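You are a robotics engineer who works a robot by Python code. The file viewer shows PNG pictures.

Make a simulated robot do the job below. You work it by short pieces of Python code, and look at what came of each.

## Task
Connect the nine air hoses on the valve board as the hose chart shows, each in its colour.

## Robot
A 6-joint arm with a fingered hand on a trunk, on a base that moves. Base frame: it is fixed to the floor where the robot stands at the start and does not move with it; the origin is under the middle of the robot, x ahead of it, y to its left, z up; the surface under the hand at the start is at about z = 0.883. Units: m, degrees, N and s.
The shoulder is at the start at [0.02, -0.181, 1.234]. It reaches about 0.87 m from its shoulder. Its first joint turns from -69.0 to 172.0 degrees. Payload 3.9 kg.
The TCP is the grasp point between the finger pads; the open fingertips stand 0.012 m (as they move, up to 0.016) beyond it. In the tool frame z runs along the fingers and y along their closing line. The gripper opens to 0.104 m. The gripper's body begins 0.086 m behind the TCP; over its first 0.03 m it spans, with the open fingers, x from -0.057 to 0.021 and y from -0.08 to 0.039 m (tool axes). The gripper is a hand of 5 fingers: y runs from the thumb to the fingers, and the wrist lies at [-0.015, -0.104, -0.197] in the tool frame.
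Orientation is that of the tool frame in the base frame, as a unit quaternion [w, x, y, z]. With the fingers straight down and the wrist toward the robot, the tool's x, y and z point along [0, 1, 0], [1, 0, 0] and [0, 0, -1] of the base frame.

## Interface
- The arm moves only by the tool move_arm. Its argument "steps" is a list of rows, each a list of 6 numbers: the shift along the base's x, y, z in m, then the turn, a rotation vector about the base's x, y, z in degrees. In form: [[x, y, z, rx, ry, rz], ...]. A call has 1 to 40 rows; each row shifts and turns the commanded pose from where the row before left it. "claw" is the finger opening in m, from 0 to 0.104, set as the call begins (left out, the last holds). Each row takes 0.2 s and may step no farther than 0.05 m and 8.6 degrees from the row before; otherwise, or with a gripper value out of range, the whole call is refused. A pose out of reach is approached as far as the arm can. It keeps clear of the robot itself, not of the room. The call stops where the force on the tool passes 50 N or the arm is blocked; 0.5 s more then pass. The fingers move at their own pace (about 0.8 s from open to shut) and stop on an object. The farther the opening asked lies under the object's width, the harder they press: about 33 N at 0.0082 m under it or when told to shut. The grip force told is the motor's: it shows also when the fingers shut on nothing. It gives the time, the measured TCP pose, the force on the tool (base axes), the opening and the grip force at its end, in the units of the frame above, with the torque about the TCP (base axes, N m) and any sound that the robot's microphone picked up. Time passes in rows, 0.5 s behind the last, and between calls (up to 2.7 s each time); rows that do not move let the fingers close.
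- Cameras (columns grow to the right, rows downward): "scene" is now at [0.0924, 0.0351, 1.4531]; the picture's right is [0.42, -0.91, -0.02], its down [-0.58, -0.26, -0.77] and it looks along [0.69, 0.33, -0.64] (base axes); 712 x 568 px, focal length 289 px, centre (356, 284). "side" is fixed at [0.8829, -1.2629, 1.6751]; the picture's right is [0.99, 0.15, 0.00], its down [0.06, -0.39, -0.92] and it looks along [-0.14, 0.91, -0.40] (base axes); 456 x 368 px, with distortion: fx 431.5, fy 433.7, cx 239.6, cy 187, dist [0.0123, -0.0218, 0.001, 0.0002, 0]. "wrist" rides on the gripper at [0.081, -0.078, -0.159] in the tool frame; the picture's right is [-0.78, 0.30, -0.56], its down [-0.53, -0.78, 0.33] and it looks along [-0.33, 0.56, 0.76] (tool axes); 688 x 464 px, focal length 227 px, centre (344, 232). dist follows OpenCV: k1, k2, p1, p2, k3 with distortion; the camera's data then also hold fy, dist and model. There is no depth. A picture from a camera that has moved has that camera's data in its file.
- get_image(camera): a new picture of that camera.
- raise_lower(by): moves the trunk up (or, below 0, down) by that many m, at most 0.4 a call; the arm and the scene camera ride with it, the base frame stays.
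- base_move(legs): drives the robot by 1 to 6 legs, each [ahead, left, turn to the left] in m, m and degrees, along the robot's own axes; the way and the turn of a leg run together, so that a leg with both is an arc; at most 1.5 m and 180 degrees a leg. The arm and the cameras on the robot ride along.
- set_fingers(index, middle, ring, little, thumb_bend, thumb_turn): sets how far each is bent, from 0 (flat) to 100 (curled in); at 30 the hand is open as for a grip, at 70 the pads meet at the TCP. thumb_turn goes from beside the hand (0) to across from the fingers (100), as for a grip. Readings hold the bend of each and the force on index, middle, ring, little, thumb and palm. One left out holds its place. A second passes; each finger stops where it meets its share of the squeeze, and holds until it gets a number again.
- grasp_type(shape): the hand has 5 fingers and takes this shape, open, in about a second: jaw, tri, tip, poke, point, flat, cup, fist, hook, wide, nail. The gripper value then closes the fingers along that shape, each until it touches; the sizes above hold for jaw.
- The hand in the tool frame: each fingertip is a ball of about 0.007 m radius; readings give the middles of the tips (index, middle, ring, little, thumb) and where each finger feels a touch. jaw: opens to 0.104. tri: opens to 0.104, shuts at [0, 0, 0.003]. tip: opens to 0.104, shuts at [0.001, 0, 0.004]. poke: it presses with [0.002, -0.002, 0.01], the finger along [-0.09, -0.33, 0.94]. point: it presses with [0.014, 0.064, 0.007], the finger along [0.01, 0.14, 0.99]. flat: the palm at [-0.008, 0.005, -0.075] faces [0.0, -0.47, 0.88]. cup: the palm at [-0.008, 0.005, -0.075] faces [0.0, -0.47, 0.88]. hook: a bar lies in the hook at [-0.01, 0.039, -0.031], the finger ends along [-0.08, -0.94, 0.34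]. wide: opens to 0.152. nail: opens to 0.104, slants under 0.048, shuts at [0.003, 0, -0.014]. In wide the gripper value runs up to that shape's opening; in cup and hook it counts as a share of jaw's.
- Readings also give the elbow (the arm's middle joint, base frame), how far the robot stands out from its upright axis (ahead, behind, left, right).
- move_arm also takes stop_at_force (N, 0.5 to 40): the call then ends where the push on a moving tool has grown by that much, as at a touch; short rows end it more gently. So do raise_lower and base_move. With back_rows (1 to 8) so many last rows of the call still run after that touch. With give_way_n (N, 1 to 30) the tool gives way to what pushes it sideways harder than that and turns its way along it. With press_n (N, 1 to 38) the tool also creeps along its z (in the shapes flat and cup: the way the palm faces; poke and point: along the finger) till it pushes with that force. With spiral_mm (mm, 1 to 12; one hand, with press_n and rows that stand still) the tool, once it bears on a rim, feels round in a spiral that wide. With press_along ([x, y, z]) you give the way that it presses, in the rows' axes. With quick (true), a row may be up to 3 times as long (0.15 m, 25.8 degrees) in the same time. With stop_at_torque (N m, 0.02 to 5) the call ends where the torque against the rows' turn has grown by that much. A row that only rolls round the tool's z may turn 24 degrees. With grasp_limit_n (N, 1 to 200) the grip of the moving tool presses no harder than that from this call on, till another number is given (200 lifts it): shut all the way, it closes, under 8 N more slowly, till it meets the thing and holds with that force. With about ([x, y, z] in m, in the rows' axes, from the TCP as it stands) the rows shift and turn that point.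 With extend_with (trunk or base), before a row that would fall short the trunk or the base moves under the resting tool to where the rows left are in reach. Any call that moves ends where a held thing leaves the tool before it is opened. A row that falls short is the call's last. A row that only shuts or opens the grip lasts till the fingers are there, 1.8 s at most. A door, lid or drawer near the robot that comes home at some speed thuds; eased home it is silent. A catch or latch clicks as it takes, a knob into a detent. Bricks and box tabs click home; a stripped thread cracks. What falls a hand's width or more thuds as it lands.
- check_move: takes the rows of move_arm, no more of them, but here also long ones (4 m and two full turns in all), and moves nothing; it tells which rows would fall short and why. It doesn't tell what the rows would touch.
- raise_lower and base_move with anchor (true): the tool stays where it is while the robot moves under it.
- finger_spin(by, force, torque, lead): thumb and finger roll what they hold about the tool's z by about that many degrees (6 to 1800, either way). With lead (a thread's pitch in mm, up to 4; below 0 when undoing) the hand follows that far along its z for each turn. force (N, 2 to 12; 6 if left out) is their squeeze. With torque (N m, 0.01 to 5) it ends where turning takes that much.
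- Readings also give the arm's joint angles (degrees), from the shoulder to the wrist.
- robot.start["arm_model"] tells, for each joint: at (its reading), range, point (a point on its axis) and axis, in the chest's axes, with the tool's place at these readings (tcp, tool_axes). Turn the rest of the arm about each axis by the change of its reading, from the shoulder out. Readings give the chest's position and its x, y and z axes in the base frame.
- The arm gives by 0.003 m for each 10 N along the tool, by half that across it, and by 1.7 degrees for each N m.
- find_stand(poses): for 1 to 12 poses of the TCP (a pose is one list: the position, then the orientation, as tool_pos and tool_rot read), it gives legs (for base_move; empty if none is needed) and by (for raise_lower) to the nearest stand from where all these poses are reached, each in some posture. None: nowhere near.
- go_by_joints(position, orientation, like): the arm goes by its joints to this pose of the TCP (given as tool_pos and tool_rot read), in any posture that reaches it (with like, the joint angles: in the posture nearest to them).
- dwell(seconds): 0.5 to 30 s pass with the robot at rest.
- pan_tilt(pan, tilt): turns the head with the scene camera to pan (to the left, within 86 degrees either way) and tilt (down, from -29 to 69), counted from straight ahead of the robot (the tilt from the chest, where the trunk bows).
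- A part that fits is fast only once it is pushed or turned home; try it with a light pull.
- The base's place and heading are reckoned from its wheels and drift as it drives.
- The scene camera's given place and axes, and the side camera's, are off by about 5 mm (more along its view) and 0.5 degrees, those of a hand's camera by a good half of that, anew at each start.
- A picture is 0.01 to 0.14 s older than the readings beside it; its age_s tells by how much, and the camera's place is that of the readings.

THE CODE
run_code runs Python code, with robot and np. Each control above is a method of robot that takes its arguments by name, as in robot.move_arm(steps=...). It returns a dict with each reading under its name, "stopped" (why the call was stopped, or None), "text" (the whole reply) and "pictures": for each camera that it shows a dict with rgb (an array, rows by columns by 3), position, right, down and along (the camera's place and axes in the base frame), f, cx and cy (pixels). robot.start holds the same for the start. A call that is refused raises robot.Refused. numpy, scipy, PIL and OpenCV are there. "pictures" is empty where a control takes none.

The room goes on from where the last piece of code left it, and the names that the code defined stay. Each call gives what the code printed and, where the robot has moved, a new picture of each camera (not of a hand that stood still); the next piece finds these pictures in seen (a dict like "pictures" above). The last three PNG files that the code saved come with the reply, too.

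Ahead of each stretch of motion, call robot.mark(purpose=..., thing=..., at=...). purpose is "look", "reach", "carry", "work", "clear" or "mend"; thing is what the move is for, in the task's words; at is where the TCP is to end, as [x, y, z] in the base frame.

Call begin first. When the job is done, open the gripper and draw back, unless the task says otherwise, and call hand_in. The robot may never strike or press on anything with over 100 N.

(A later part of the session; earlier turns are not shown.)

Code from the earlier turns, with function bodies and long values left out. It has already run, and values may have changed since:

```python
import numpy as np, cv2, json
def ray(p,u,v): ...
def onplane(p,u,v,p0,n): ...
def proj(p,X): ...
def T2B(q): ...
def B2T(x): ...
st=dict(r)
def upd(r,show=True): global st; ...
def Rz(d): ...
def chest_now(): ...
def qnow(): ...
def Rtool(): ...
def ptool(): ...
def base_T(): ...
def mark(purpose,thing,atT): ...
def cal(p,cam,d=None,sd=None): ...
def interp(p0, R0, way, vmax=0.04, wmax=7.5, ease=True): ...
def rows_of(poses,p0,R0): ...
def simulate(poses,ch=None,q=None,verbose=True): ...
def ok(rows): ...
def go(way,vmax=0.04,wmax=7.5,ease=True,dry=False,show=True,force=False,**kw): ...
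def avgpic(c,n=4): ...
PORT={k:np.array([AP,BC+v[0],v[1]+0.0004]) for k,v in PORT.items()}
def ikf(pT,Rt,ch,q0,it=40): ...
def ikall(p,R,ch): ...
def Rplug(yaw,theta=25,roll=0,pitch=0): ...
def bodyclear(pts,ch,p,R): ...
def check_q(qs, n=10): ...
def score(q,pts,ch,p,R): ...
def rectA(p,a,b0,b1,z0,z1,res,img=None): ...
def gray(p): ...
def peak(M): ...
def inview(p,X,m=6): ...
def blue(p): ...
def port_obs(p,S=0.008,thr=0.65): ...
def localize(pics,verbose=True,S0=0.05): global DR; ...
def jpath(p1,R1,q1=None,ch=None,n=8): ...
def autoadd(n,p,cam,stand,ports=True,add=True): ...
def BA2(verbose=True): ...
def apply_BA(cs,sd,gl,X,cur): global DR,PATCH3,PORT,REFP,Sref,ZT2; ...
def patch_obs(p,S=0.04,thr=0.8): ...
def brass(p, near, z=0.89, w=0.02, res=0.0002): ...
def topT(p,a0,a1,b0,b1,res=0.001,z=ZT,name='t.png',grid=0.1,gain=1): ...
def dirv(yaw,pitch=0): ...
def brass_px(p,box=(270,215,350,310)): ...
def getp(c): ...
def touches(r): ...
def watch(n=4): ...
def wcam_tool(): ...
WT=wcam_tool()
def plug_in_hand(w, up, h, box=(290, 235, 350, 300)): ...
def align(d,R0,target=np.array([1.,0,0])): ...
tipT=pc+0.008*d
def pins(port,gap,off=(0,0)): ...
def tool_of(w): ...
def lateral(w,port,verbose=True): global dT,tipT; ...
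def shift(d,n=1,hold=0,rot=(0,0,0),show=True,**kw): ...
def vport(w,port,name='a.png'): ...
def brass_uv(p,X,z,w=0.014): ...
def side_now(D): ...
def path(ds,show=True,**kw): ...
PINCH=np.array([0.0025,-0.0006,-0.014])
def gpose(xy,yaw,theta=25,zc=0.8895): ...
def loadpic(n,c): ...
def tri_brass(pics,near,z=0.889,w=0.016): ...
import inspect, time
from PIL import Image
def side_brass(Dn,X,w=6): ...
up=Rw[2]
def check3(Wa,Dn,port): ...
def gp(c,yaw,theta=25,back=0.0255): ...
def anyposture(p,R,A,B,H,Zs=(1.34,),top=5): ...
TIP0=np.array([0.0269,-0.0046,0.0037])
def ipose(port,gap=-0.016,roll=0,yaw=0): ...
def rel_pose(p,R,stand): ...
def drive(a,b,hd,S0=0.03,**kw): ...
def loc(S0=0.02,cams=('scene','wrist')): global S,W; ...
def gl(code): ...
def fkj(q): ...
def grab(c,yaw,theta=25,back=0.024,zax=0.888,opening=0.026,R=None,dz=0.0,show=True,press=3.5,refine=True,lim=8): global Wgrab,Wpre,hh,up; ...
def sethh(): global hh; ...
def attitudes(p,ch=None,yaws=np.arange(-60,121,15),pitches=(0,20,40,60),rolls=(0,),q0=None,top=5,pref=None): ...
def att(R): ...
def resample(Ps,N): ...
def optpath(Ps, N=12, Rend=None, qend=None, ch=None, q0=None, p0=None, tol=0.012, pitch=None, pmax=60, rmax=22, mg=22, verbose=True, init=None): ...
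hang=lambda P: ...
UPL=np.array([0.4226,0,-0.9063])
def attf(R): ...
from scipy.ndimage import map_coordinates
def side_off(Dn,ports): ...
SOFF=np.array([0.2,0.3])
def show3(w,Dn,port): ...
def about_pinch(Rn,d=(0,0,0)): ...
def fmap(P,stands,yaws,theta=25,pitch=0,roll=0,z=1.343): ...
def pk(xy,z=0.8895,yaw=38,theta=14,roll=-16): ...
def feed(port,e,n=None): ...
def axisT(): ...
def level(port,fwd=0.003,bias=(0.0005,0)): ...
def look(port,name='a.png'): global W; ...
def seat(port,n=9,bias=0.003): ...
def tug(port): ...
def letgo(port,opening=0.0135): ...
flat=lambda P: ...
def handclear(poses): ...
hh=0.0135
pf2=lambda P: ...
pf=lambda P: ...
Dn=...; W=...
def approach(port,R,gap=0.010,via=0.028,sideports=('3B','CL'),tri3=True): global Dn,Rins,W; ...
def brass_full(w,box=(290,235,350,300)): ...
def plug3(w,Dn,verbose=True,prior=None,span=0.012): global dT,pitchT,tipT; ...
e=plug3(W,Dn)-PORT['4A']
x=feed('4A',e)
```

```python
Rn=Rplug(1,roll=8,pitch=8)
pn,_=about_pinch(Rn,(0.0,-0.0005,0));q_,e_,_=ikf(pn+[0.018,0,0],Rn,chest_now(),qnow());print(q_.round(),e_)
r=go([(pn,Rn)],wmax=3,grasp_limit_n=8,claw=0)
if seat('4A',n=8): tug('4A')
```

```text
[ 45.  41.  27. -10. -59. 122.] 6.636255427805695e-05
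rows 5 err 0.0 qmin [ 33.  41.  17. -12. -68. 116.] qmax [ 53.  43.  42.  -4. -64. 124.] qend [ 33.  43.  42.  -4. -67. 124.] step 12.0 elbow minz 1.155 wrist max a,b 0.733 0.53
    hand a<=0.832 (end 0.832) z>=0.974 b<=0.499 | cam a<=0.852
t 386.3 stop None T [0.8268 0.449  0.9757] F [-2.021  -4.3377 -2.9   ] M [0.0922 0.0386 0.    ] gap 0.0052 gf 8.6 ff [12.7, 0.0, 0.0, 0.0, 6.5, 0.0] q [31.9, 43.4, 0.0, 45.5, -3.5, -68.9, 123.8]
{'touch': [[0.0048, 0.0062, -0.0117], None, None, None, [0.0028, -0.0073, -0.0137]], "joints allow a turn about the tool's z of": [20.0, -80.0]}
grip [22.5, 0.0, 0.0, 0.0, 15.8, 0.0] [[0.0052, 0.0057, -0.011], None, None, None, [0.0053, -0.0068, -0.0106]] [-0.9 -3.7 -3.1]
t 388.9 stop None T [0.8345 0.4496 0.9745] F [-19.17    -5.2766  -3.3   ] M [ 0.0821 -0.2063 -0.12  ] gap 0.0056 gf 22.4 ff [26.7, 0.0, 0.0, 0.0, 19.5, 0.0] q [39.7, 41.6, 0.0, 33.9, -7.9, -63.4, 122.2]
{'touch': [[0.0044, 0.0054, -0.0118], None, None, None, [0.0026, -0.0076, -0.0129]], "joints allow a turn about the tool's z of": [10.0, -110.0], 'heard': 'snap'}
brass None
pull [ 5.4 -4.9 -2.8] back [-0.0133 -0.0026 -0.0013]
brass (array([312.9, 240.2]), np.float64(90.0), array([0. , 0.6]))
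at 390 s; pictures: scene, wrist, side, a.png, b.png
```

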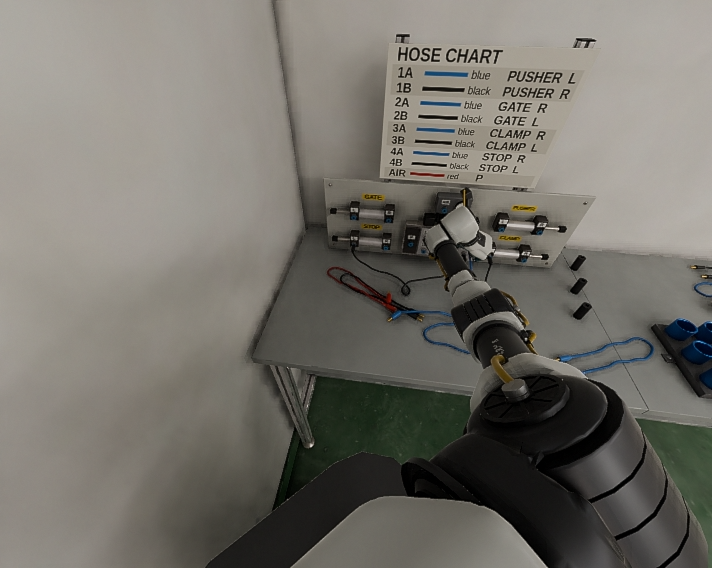

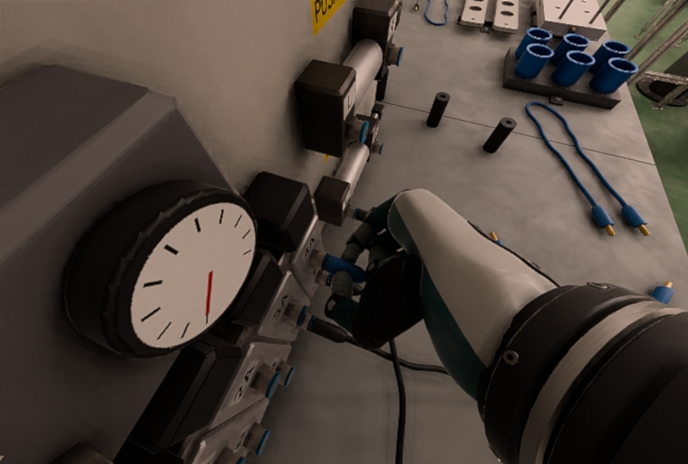

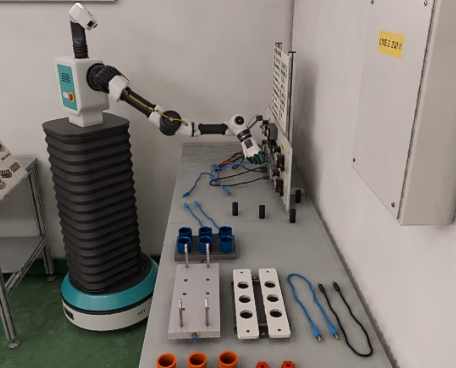

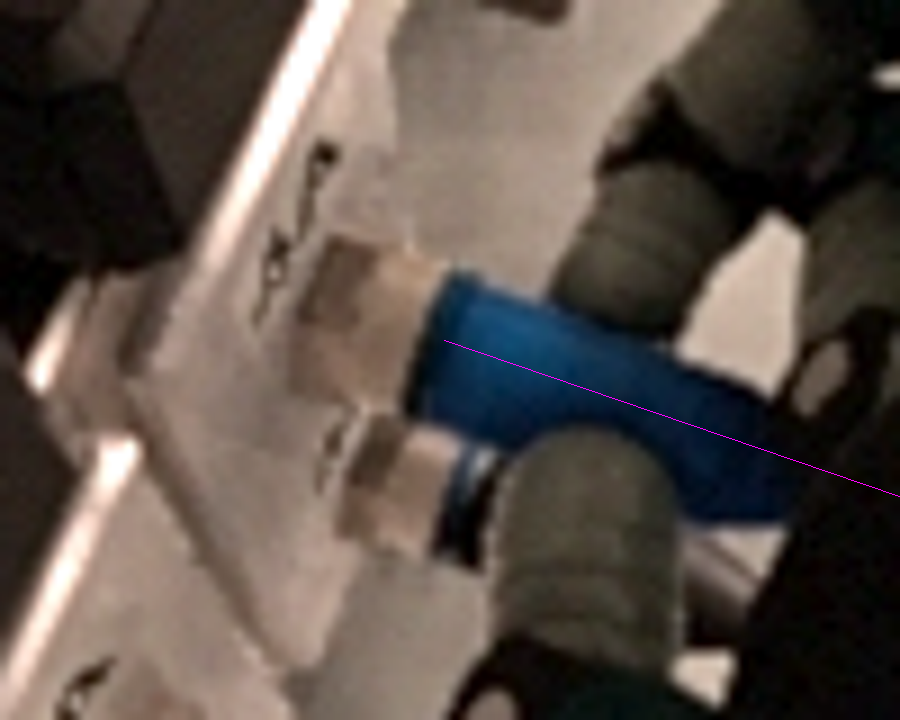

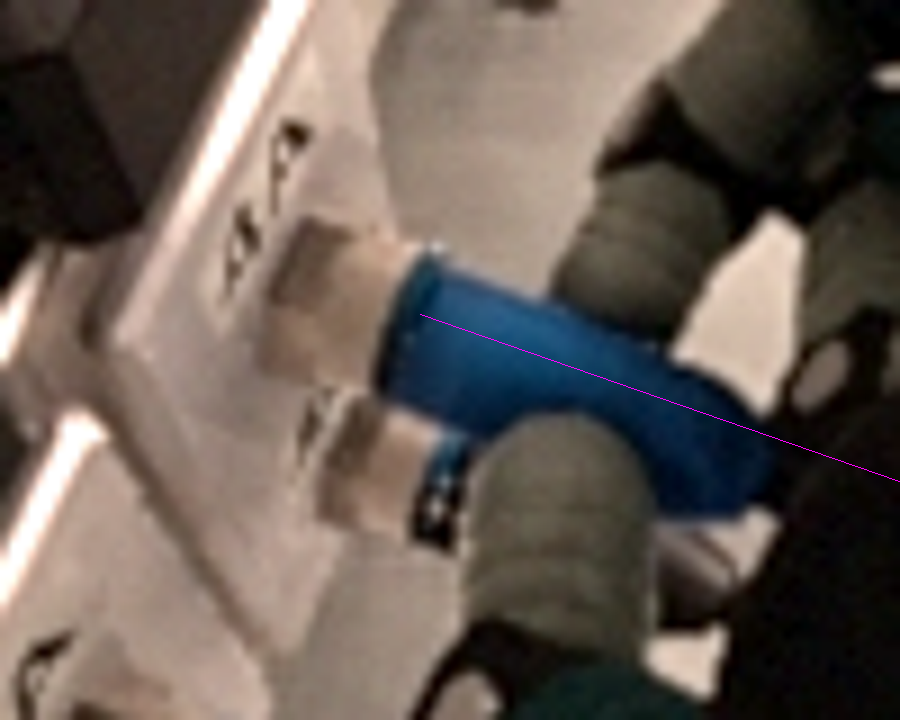

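```python
def leave(port,target,Rt,qend,via=None,opening=0.026,N=8,dry=False,up_=0.024,tol=0.025,what=None):
    pA=ptool();RA=Rtool();p2=pA+[-0.010,0,up_];q2_,e_,_=ikf(p2,RA,chest_now(),qnow())
    via=[p2+[-0.06,0,0.03]] if via is None else via
    way,Qp=optpath(list(via)+[target],N=N,q0=q2_,Rend=Rt,qend=qend,pitch=lambda P:0,tol=tol,rmax=25,verbose=dry)
    way=[(p2,RA,0.02)]+way;good=go(way,dry=True)
    if dry or not good: return False
    letgo(port)
    if what: mark('reach',what[0],what[1])
    poses=interp(ptool(),Rtool(),way,vmax=0.04,wmax=8);rows=rows_of(poses,ptool(),Rtool())
    upd(robot.move_arm(steps=rows[:3]),False);upd(robot.move_arm(steps=rows[3:],claw=opening));return True
pg,Rg=gp((0.587,0.672),135)
print(ikall(pg+[0,0,0.05],Rg,chest_now()))
for ro,pi in ((10,5),(20,5),(20,8)):
    R_=Rplug(0,roll=ro,pitch=pi);q_,e_,_=ikf(PORT['SR']+[0.024,0,0]-R_@TIP0,R_,chest_now(),[43,6,48,-23,-86,139]);print(ro,pi,q_.round(),round(e_,3))
leave('4A',pg+[0,0,0.055],Rg,[-10,45,100,70,-50,10],via=[[0.74,0.48,1.04],[0.66,0.58,1.01]],dry=True)
```

```text
[(array([ -9.1945,  63.0174,  91.3801,  91.3921, -45.6662,  -5.9535]), array([[0.0792, 0.63  , 1.3401],
       [0.1268, 0.579 , 1.3398],
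       [0.3314, 0.3676, 1.1855],
       [0.4171, 0.4141, 1.1574],
       [0.5976, 0.5145, 1.0972],
       [0.6079, 0.5511, 1.0573]])), (array([ -4.5561,  57.513 ,  65.8617, -74.8469,  52.0187, 143.9853]), array([[0.0792, 0.63  , 1.3401],
       [0.1268, 0.579 , 1.3398],
       [0.328 , 0.3861, 1.159 ],
       [0.4199, 0.3949, 1.1168],
       [0.5976, 0.5145, 1.0972],
       [0.6079, 0.5511, 1.0573]]))]
10 5 [ 65.  19.  11. -35. -55. 145.] 0.574
20 5 [ 64.  21.  11. -24. -52. 140.] 0.448
20 8 [ 63.  21.  11. -26. -50. 143.] 0.42
[0.803 0.458 1.01 ] [17  0 12] [ 22  54  62  20 -76 107] off 0.022 clr 0.28
[0.778 0.482 1.025] [36 -5 17] [ 16  61  70  40 -76  91] off 0.033 clr 0.31
[0.744 0.52  1.027] [56 -6 22] [ 10  67  77  56 -74  74] off 0.029 clr 0.33
[0.707 0.552 1.018] [77 -5 24] [  5  70  81  69 -71  58] off 0.019 clr 0.33
[0.674 0.58  1.005] [96 -3 23] [  1  71  85  78 -66  42] off 0.013 clr 0.34
[0.648 0.606 0.983] [113   0  17] [ -3  70  88  84 -60  26] off 0.006 clr 0.33
[0.625 0.632 0.957] [126   1   9] [ -7  68  90  88 -53  10] off 0.003 clr 0.33
[0.603 0.657 0.93 ] [135   0   0] [-10  64  92  92 -45  -5] off 0.0 clr 0.32
rows 23 err 0.0 qmin [-10.  43.  44.  -4. -76.  -5.] qmax [ 33.  71.  92.  92. -45. 123.] qend [-10.  64.  92.  92. -45.  -5.] step 8.0 elbow minz 1.152 wrist max a,b 0.706 0.527
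    hand a<=0.834 (end 0.695) z>=0.940 b<=0.691 | cam a<=0.823
at 390 s; pictures: scene, wrist, side
```

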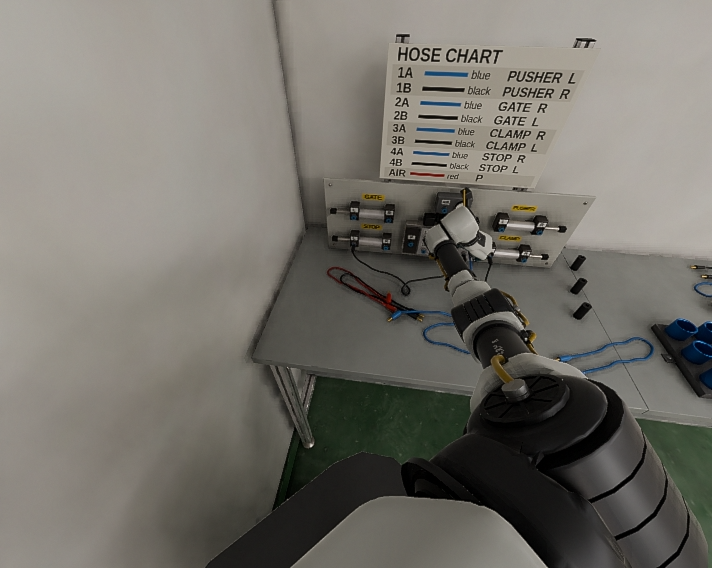

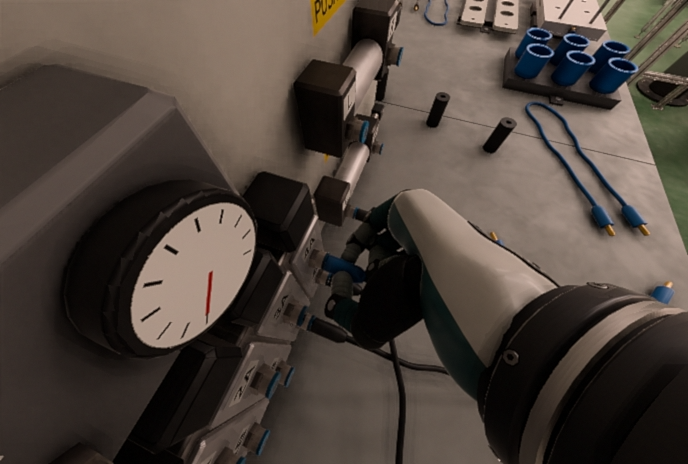

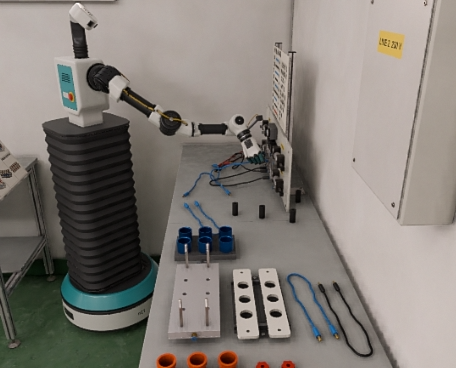

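```python
leave('4A',pg+[0,0,0.05],Rg,[-10,64,92,92,-45,-5],via=[[0.73,0.46,1.04],[0.66,0.58,1.01]],what=('far plug of the blue hose',pg),tol=0.015)
W=cal(avgpic('wrist',2),'wrist');S=getp('scene')
topT(W,0.52,0.74,0.54,0.76,res=0.00025,z=0.887,name='t.png',grid=0.02,gain=1.6)
```

```text
rows 23 err 0.0 qmin [ -9.  43.  44.  -4. -77.  -6.] qmax [ 33.  73.  91.  91. -46. 123.] qend [ -9.  63.  91.  91. -46.  -6.] step 9.0 elbow minz 1.152 wrist max a,b 0.706 0.527
    hand a<=0.834 (end 0.695) z>=0.935 b<=0.691 | cam a<=0.823
open 0.0123 [0.6, 0.0, 0.0, 0.1, 0.0, 0.0] [ 0.9 -0.3 -0.5]
t 397.8 stop None T [0.6048 0.6588 0.9242] F [1.0437 0.4589 0.8   ] M [-0.0073  0.0121  0.02  ] gap 0.0269 gf 0.1 ff [0.0, 0.0, 0.0, 0.0, 0.1, 0.1] q [-8.1, 62.1, 0.0, 90.6, 91.0, -46.5, -6.1]
{"joints allow a turn about the tool's z of": [110.0, -60.0]}
at 398 s; pictures: scene, wrist, side, t.png
```

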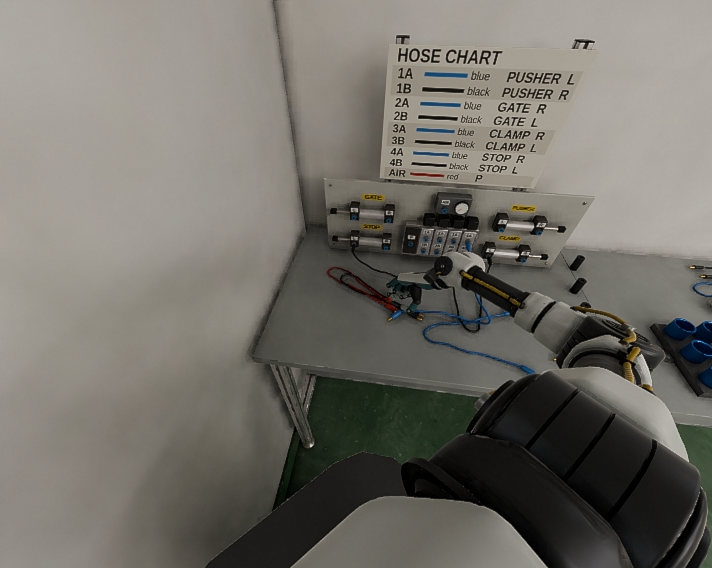

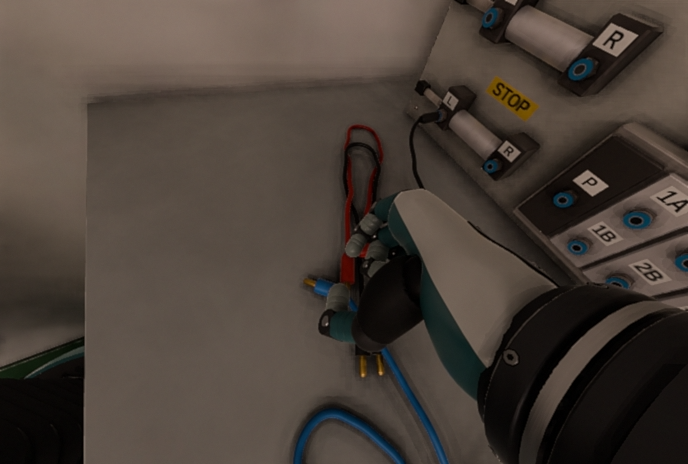

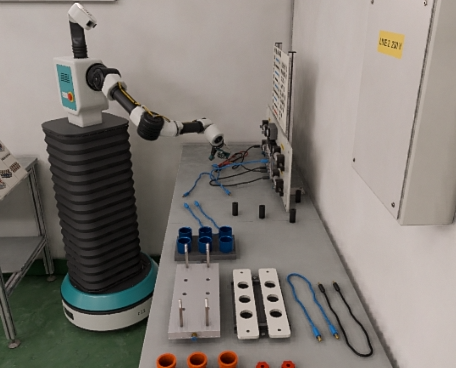

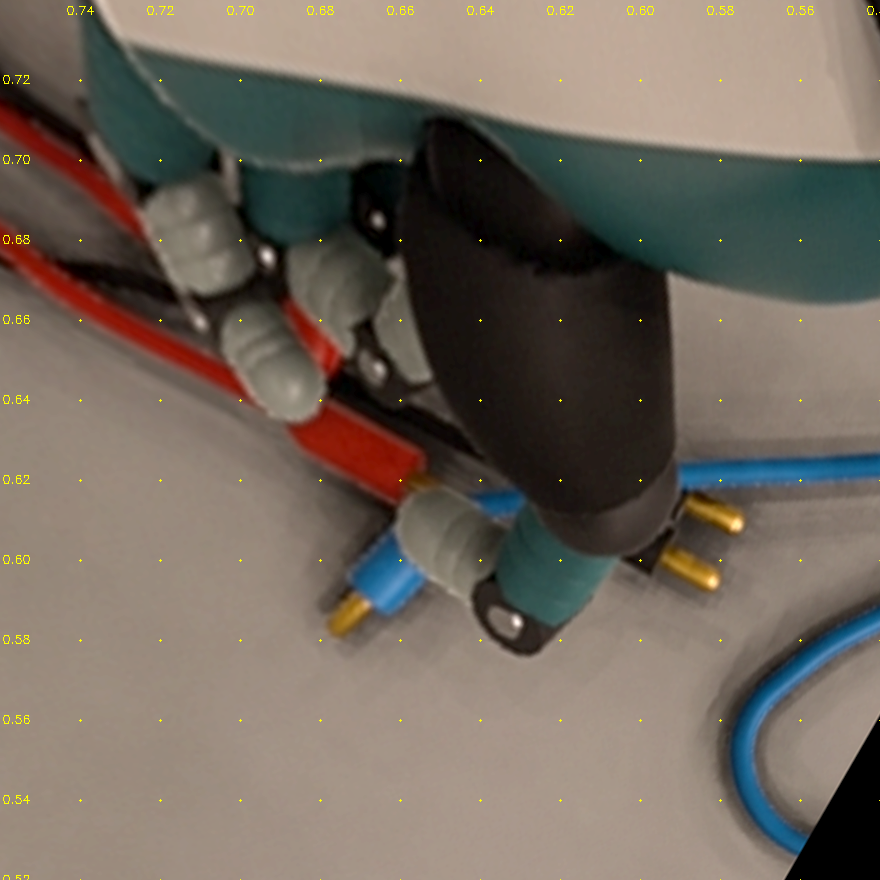

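```python
src=inspect.getsource(grab).replace("lim=8):","lim=8,side=0.0):").replace("f=lambda c:np.r_[c-dirv(yaw)[:2]*back,ZG+dz]-Rg@PINCH","f=lambda c:np.r_[c-dirv(yaw)[:2]*back+dirv(yaw+90)[:2]*side,ZG+dz]-Rg@PINCH").replace("r=path([[0,0,0]]*2,claw=0","r=path([[0,0,0]]*3,claw=0")
exec(src)
c,ang,sz=brass(W,(0.587,0.6725),0.887,0.012);print(c,ang,sz)
r=grab(c,139,theta=18,back=0.020,zax=0.887,opening=0.021,side=0.001)
if r: print(sethh())
```

```text
[0.5862 0.6731] 141.6696129237073 [0.0068 0.0102]
refined [0.5856 0.6742] 141.7 [0.0073 0.0116] shift [-0.0006  0.0011]
t 400.4 stop stopped in row 4: the force on the tool changed by as much as was asked; the commanded pose now lies on the row's line, as far along as the tool got T [0.6003 0.6612 0.8773] F [-0.2917 -0.339   0.8   ] M [ 0.0218 -0.0364 -0.06  ] gap 0.0215 gf 0.0 ff [0.1, 1.0, 0.0, 0.0, 0.1, 0.0] q [-5.3, 52.6, 0.0, 88.5, 77.0, -49.7, -11.8]
{'touch': [None, [-0.0125, 0.0245, -0.0228], None, None, None], "joints allow a turn about the tool's z of": [140.0, -60.0], 'stopped in row 4': "the force on the tool changed by as much as was asked; the commanded pose now lies on the row's line, as far along as the tool got"}
t 402.3 stop None T [0.5995 0.662  0.8738] F [ 0.4848 -0.1222  2.5   ] M [ 0.0169 -0.0558 -0.03  ] gap 0.0085 gf 8.3 ff [7.0, 2.6, 0.0, 0.0, 6.8, 0.1] q [-5.1, 52.3, 0.0, 88.3, 76.8, -49.8, -12.0]
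{'mean force': [0.07, 0.4, 2.49], 'touch': [[0.0036, 0.0061, -0.0131], [-0.0118, 0.0246, -0.023], None, None, [0.0012, -0.0082, -0.016]], "joints allow a turn about the tool's z of": [140.0, -60.0]}
tips [[0.6059 0.6691 0.8876]
 [0.5923 0.6511 0.889 ]] [[0.6038, 0.6663, 0.8874], [0.6293, 0.6688, 0.8922], None, None, [0.5969, 0.6534, 0.8894]]
hh 0.0119 (array([321.8, 259.8]), np.float64(24.5), array([ 8. , 15.9]))
0.01458863956896049
at 403 s; pictures: scene, wrist, side, a.png
```

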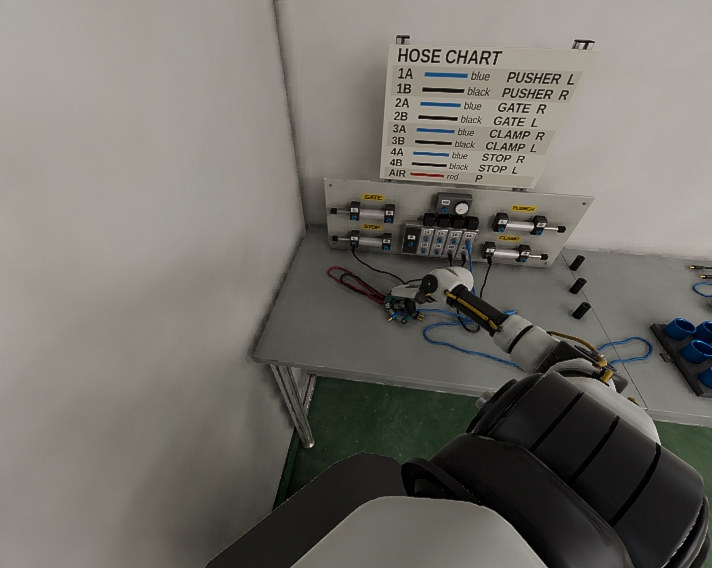

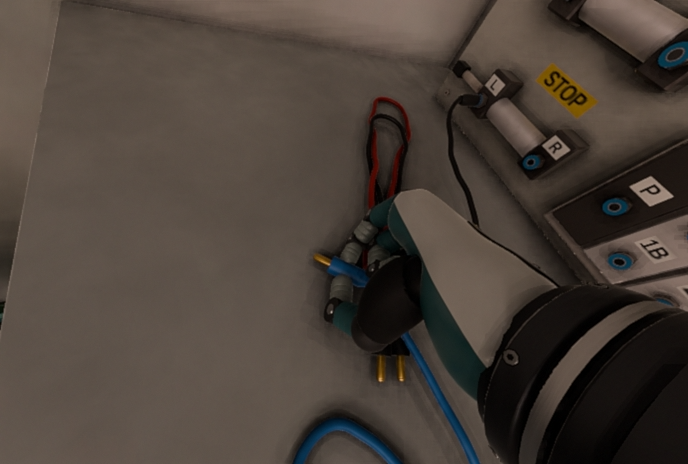

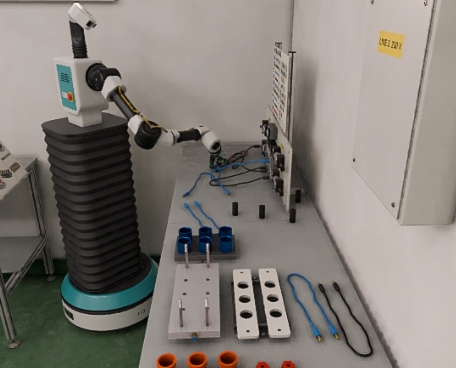

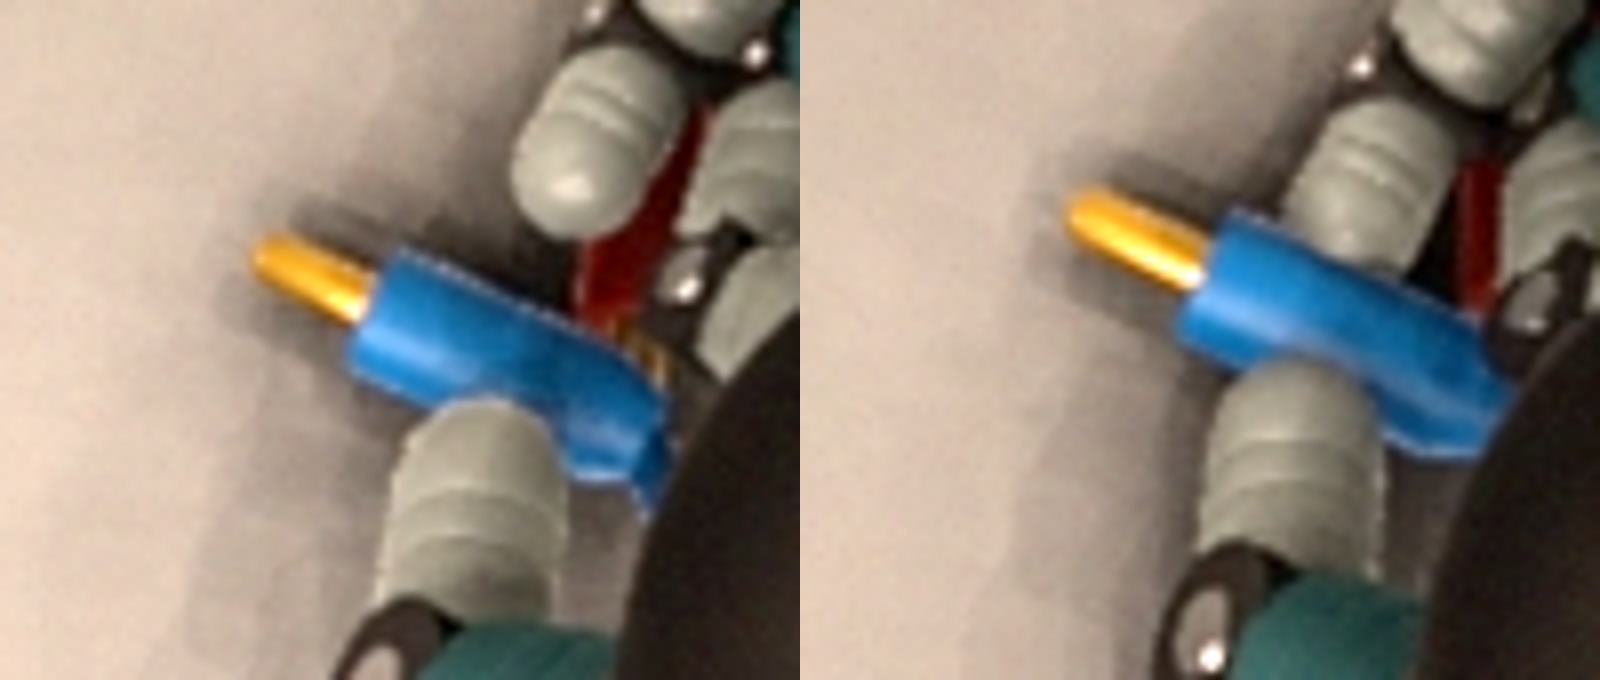

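```python
up=UPL.copy();hh=0.0137
mark('carry','blue hose plug to STOP R',ipose('SR',0.0,8)[0])
way=[(ptool()+[0,0,0.025],Rtool(),0.02)]+jpath(np.array([0.615,0.70,0.965]),Rplug(45),n=4)[1:]
r=go(way,vmax=0.03)
a0,b0,h0=base_T();r=drive(0.095,0.71,38)
print(brass_px(W,(290,235,350,300)))
plug3(W,None,prior=0.002)
Rins=Rplug(2,roll=8,pitch=0);q_,e_,_=ikf(pins('SR',-0.024),Rins,chest_now(),[43,6,48,-23,-86,139]);print(q_.round(),e_)
r=go([(pins('SR',0.06)+[0,0,0.012],Rz(12)@Rins),(pins('SR',0.03),Rins)],vmax=0.025);r=path([[0,0,0]],show=False)
W=cal(avgpic('wrist',2),'wrist');Dn=side_now(avgpic('side',12));print(side_off(Dn,['SL','3B','CL']))
e=plug3(W,Dn,prior=0.002)-PORT['SR'];print((e*1000).round(1));show3(W,Dn,'SR')
```

```text
rows 17 err 0.0 qmin [ -7.  20.  88. -17. -86. -12.] qmax [  4.  55. 105.  77. -50.  97.] qend [  4.  20. 105. -17. -86.  97.] step 11.0 elbow minz 1.034 wrist max a,b 0.587 0.705
    hand a<=0.687 (end 0.649) z>=0.885 b<=0.734 | cam a<=0.575
t 407.7 stop None T [0.6154 0.6996 0.9638] F [ 0.1932 -0.4612  0.4   ] M [-0.0292 -0.0339  0.    ] gap 0.0086 gf 8.0 ff [6.3, 0.0, 0.0, 0.0, 6.5, 0.0] q [3.6, 20.6, 0.0, 105.7, -17.0, -86.7, 97.4]
{'touch': [[0.004, 0.0058, -0.0137], None, None, None, [0.0026, -0.008, -0.0147]], "joints allow a turn about the tool's z of": [50.0, -100.0]}
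t 410.0 stop None T [0.7093 0.6433 0.9646] F [-0.339   0.2917  0.1   ] M [-0.0121 -0.0073  0.01  ] gap 0.0083 gf 7.4 ff [6.5, 0.1, 0.0, 0.1, 6.4, 0.1] q [3.6, 20.5, 0.0, 105.7, -17.1, -86.7, 97.2]
{'touch': [[0.0041, 0.0055, -0.0139], None, None, None, [0.0036, -0.008, -0.015]]}
drift [-24.9  -1.7] -1.82 n 43 rms 0.31 base [ 0.092  0.71  38.277]
(array([322.3, 259.4]), np.float64(25.9), array([ 6.6, 18.4]))
brass(tool) [ 0.0209 -0.0013 -0.0076] L 0.0184 q None in-hand pitch 6.9 world yaw,pitch [38.3  7.3]
[ 49.  11.  31. -30. -78. 134.] 0.00018358025862665612
rows 7 err 0.0 qmin [  6.   9.  56. -30. -91.  98.] qmax [ 35.  19. 103. -18. -87. 131.] qend [ 35.   9.  56. -30. -89. 131.] step 10.0 elbow minz 1.033 wrist max a,b 0.691 0.782
    hand a<=0.797 (end 0.797) z>=0.928 b<=0.755 | cam a<=0.811
t 412.3 stop None T [0.7919 0.7066 0.9222] F [-1.1642  0.2908  0.2   ] M [0.0097 0.0388 0.02  ] gap 0.0082 gf 8.4 ff [6.7, 0.0, 0.0, 0.0, 6.6, 0.0] q [35.1, 8.8, 0.0, 57.0, -29.5, -90.1, 130.3]
{'touch': [[0.0041, 0.0058, -0.0143], None, None, None, [0.0039, -0.0065, -0.0156]], "joints allow a turn about the tool's z of": [50.0, -280.0]}
[0.1  0.33 0.23]
brass(tool) [ 0.0228 -0.0055 -0.0126] L 0.02 q 8.7 in-hand pitch 22.8 world yaw,pitch [12.  24.3]
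[-30.    5.1   9.1]
at 421 s; pictures: scene, wrist, side, a.png
```

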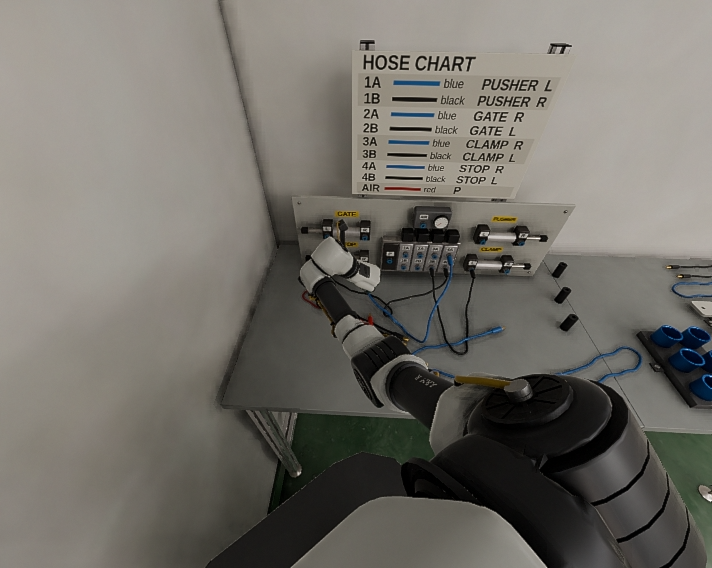

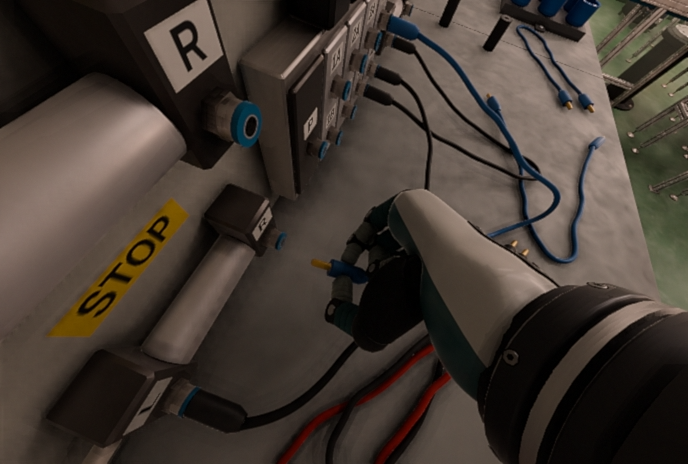

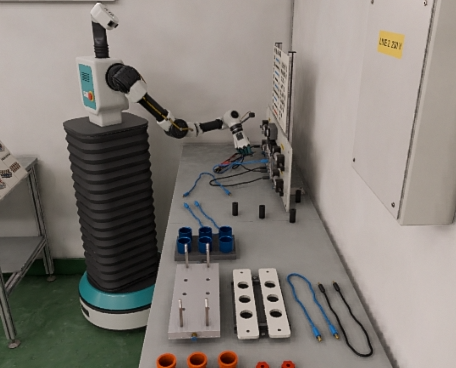

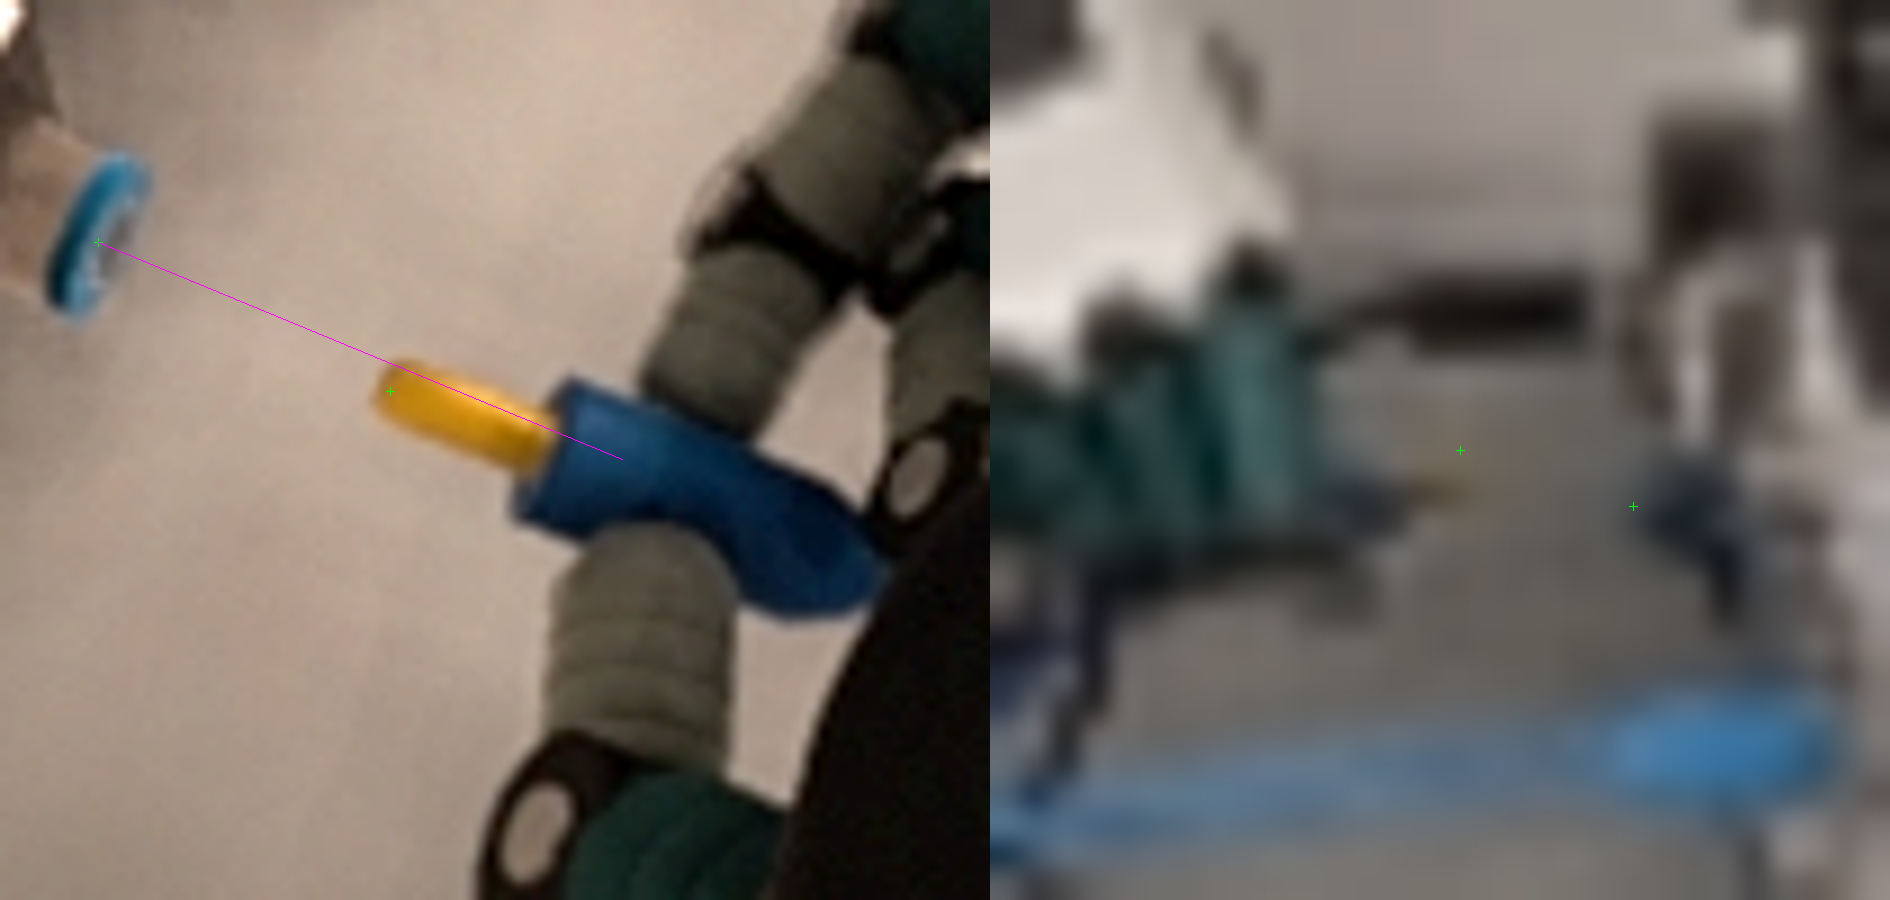

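```python
import inspect
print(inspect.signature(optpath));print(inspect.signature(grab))
import dis
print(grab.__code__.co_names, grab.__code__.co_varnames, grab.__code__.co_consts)
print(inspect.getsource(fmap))
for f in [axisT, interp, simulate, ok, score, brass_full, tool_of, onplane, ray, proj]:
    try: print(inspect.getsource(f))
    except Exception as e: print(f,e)
S=getp('scene');W=getp('wrist');Dn=side_now(avgpic('side',4))
Image.fromarray(S['rgb']).save('s.png');Image.fromarray(W['rgb']).save('w.png');Image.fromarray(Dn['rgb']).resize((912,736),Image.BICUBIC).save('d.png')
```

```text
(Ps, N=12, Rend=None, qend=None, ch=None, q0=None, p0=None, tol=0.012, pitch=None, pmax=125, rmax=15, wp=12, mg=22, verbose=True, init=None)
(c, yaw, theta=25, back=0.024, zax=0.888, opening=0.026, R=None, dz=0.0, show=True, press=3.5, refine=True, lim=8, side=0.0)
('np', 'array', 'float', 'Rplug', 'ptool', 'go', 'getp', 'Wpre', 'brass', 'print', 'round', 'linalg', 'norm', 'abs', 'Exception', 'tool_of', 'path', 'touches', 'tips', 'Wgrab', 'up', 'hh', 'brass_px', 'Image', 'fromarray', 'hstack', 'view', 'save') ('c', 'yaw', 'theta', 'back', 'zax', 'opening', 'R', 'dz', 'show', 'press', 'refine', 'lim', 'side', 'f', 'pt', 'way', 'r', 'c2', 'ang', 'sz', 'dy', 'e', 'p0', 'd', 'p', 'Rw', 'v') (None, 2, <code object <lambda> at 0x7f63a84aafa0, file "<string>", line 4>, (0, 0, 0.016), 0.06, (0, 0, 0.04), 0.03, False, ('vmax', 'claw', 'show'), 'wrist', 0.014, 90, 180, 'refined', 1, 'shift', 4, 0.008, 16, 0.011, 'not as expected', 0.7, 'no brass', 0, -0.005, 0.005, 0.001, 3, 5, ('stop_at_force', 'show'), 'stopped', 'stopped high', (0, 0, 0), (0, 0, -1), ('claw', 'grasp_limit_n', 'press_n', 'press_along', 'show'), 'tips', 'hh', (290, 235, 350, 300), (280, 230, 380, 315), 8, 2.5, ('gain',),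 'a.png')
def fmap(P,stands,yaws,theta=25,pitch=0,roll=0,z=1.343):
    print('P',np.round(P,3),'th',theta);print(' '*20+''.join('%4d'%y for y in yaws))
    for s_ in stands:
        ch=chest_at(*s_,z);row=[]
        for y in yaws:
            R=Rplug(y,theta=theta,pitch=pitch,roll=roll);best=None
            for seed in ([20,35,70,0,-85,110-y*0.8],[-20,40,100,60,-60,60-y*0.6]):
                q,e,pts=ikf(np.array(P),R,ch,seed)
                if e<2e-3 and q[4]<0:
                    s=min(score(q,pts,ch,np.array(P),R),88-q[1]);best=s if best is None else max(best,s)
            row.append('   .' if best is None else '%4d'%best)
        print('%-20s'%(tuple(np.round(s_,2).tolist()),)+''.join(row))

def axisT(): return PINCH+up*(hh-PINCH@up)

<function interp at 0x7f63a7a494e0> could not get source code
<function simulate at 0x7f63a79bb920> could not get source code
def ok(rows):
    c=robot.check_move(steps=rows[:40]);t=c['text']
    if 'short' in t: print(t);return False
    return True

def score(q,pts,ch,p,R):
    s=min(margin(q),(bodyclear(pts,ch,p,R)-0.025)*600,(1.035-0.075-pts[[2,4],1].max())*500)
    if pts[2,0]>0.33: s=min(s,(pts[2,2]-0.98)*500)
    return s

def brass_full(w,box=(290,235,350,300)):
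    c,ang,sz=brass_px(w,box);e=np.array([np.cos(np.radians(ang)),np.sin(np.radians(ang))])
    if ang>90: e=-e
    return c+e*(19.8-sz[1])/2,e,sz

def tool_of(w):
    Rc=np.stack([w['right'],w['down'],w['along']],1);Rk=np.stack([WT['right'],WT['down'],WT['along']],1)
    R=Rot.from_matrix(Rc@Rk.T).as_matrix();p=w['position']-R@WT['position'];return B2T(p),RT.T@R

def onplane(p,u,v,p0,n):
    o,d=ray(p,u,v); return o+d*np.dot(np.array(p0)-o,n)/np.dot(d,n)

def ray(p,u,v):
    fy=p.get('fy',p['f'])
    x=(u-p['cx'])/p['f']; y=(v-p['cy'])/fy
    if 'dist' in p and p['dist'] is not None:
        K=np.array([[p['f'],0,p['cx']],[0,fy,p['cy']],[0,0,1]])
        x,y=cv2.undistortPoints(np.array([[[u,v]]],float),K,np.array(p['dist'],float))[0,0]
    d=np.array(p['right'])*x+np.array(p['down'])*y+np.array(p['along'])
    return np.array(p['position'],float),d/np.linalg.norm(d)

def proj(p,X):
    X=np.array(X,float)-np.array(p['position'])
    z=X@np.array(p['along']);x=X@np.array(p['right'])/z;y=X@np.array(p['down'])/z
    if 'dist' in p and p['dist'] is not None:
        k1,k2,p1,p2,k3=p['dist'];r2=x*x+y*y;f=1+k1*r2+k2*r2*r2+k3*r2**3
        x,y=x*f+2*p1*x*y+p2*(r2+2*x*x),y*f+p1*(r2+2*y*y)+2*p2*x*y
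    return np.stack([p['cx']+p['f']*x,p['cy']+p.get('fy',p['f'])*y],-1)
at 427 s; pictures: s.png, w.png, d.png
```

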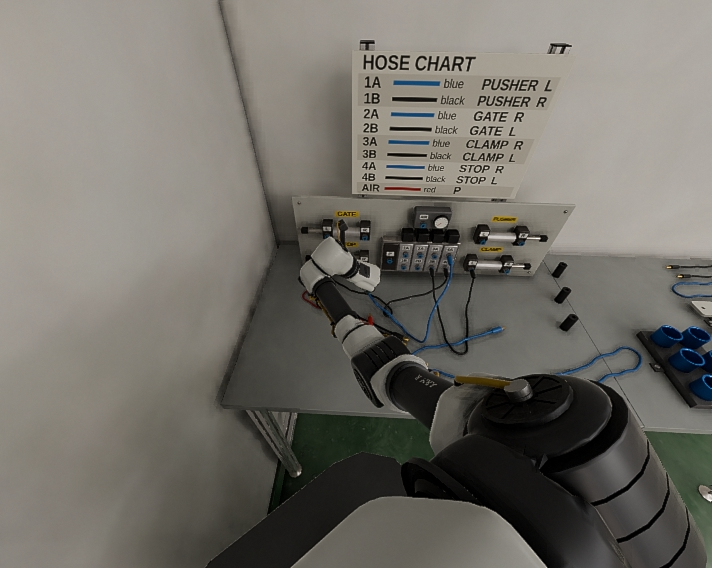

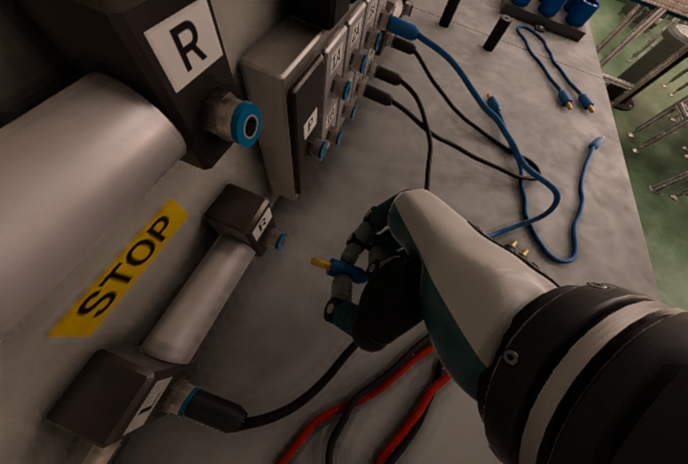

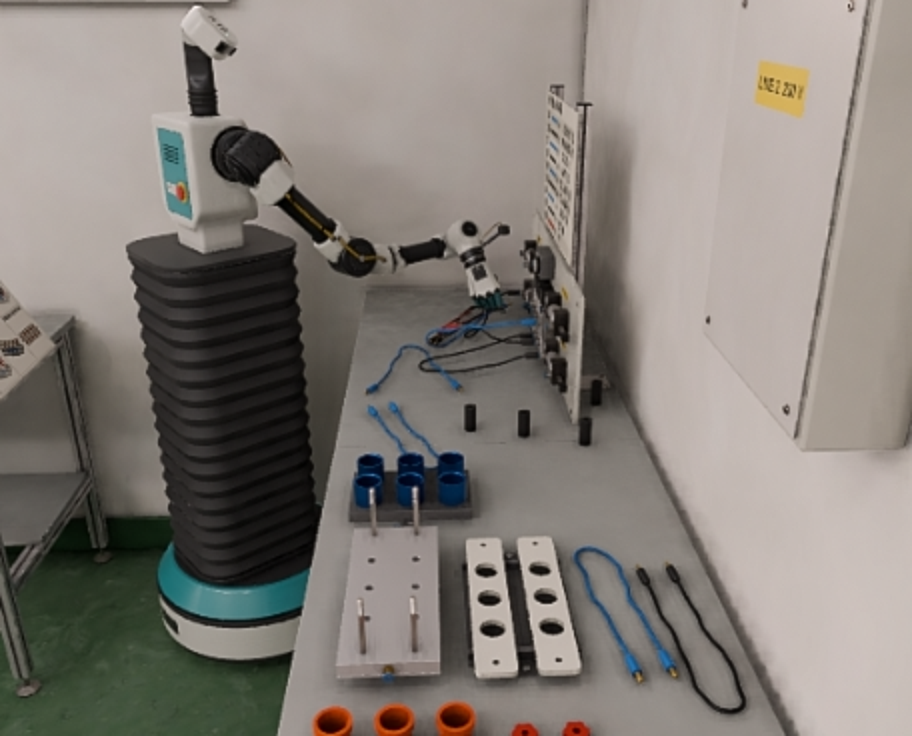

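```python
W=cal(avgpic('wrist',2),'wrist');Dn=side_now(avgpic('side',12))
x=plug3(W,Dn);print((x-PORT['SR'])*1000)
mark('carry','blue hose to STOP R',ipose('SR',-0.016,8)[0])
e=approach('SR',Rplug(-5,roll=8))
print(e, st['joint angles'])
```

```text
brass(tool) [ 0.0224 -0.0068 -0.011 ] L 0.0201 q 5.5 in-hand pitch 18.4 world yaw,pitch [14.8 20.3]
[-29.8177   7.0161   7.1965]
tip-port mm [-7.4 -5.5 -7.9] yaw,pitch [-4.5  0.1] tipT [ 0.0286 -0.0033 -0.0018] [ 6.7 18.3]
side off [0.33 0.22]
brass(tool) [ 0.0223 -0.0051 -0.0093] L 0.0205 q 4.1 in-hand pitch 12.8 world yaw,pitch [ 1.7 13.9]
3D tip-port [-8.8 -3.3 -1.8]
[-0.0088 -0.0033 -0.0018] [42.3, 9.3, 0.0, 43.1, -30.0, -87.7, 138.3]
at 442 s; pictures: scene, wrist, side, a.png
```

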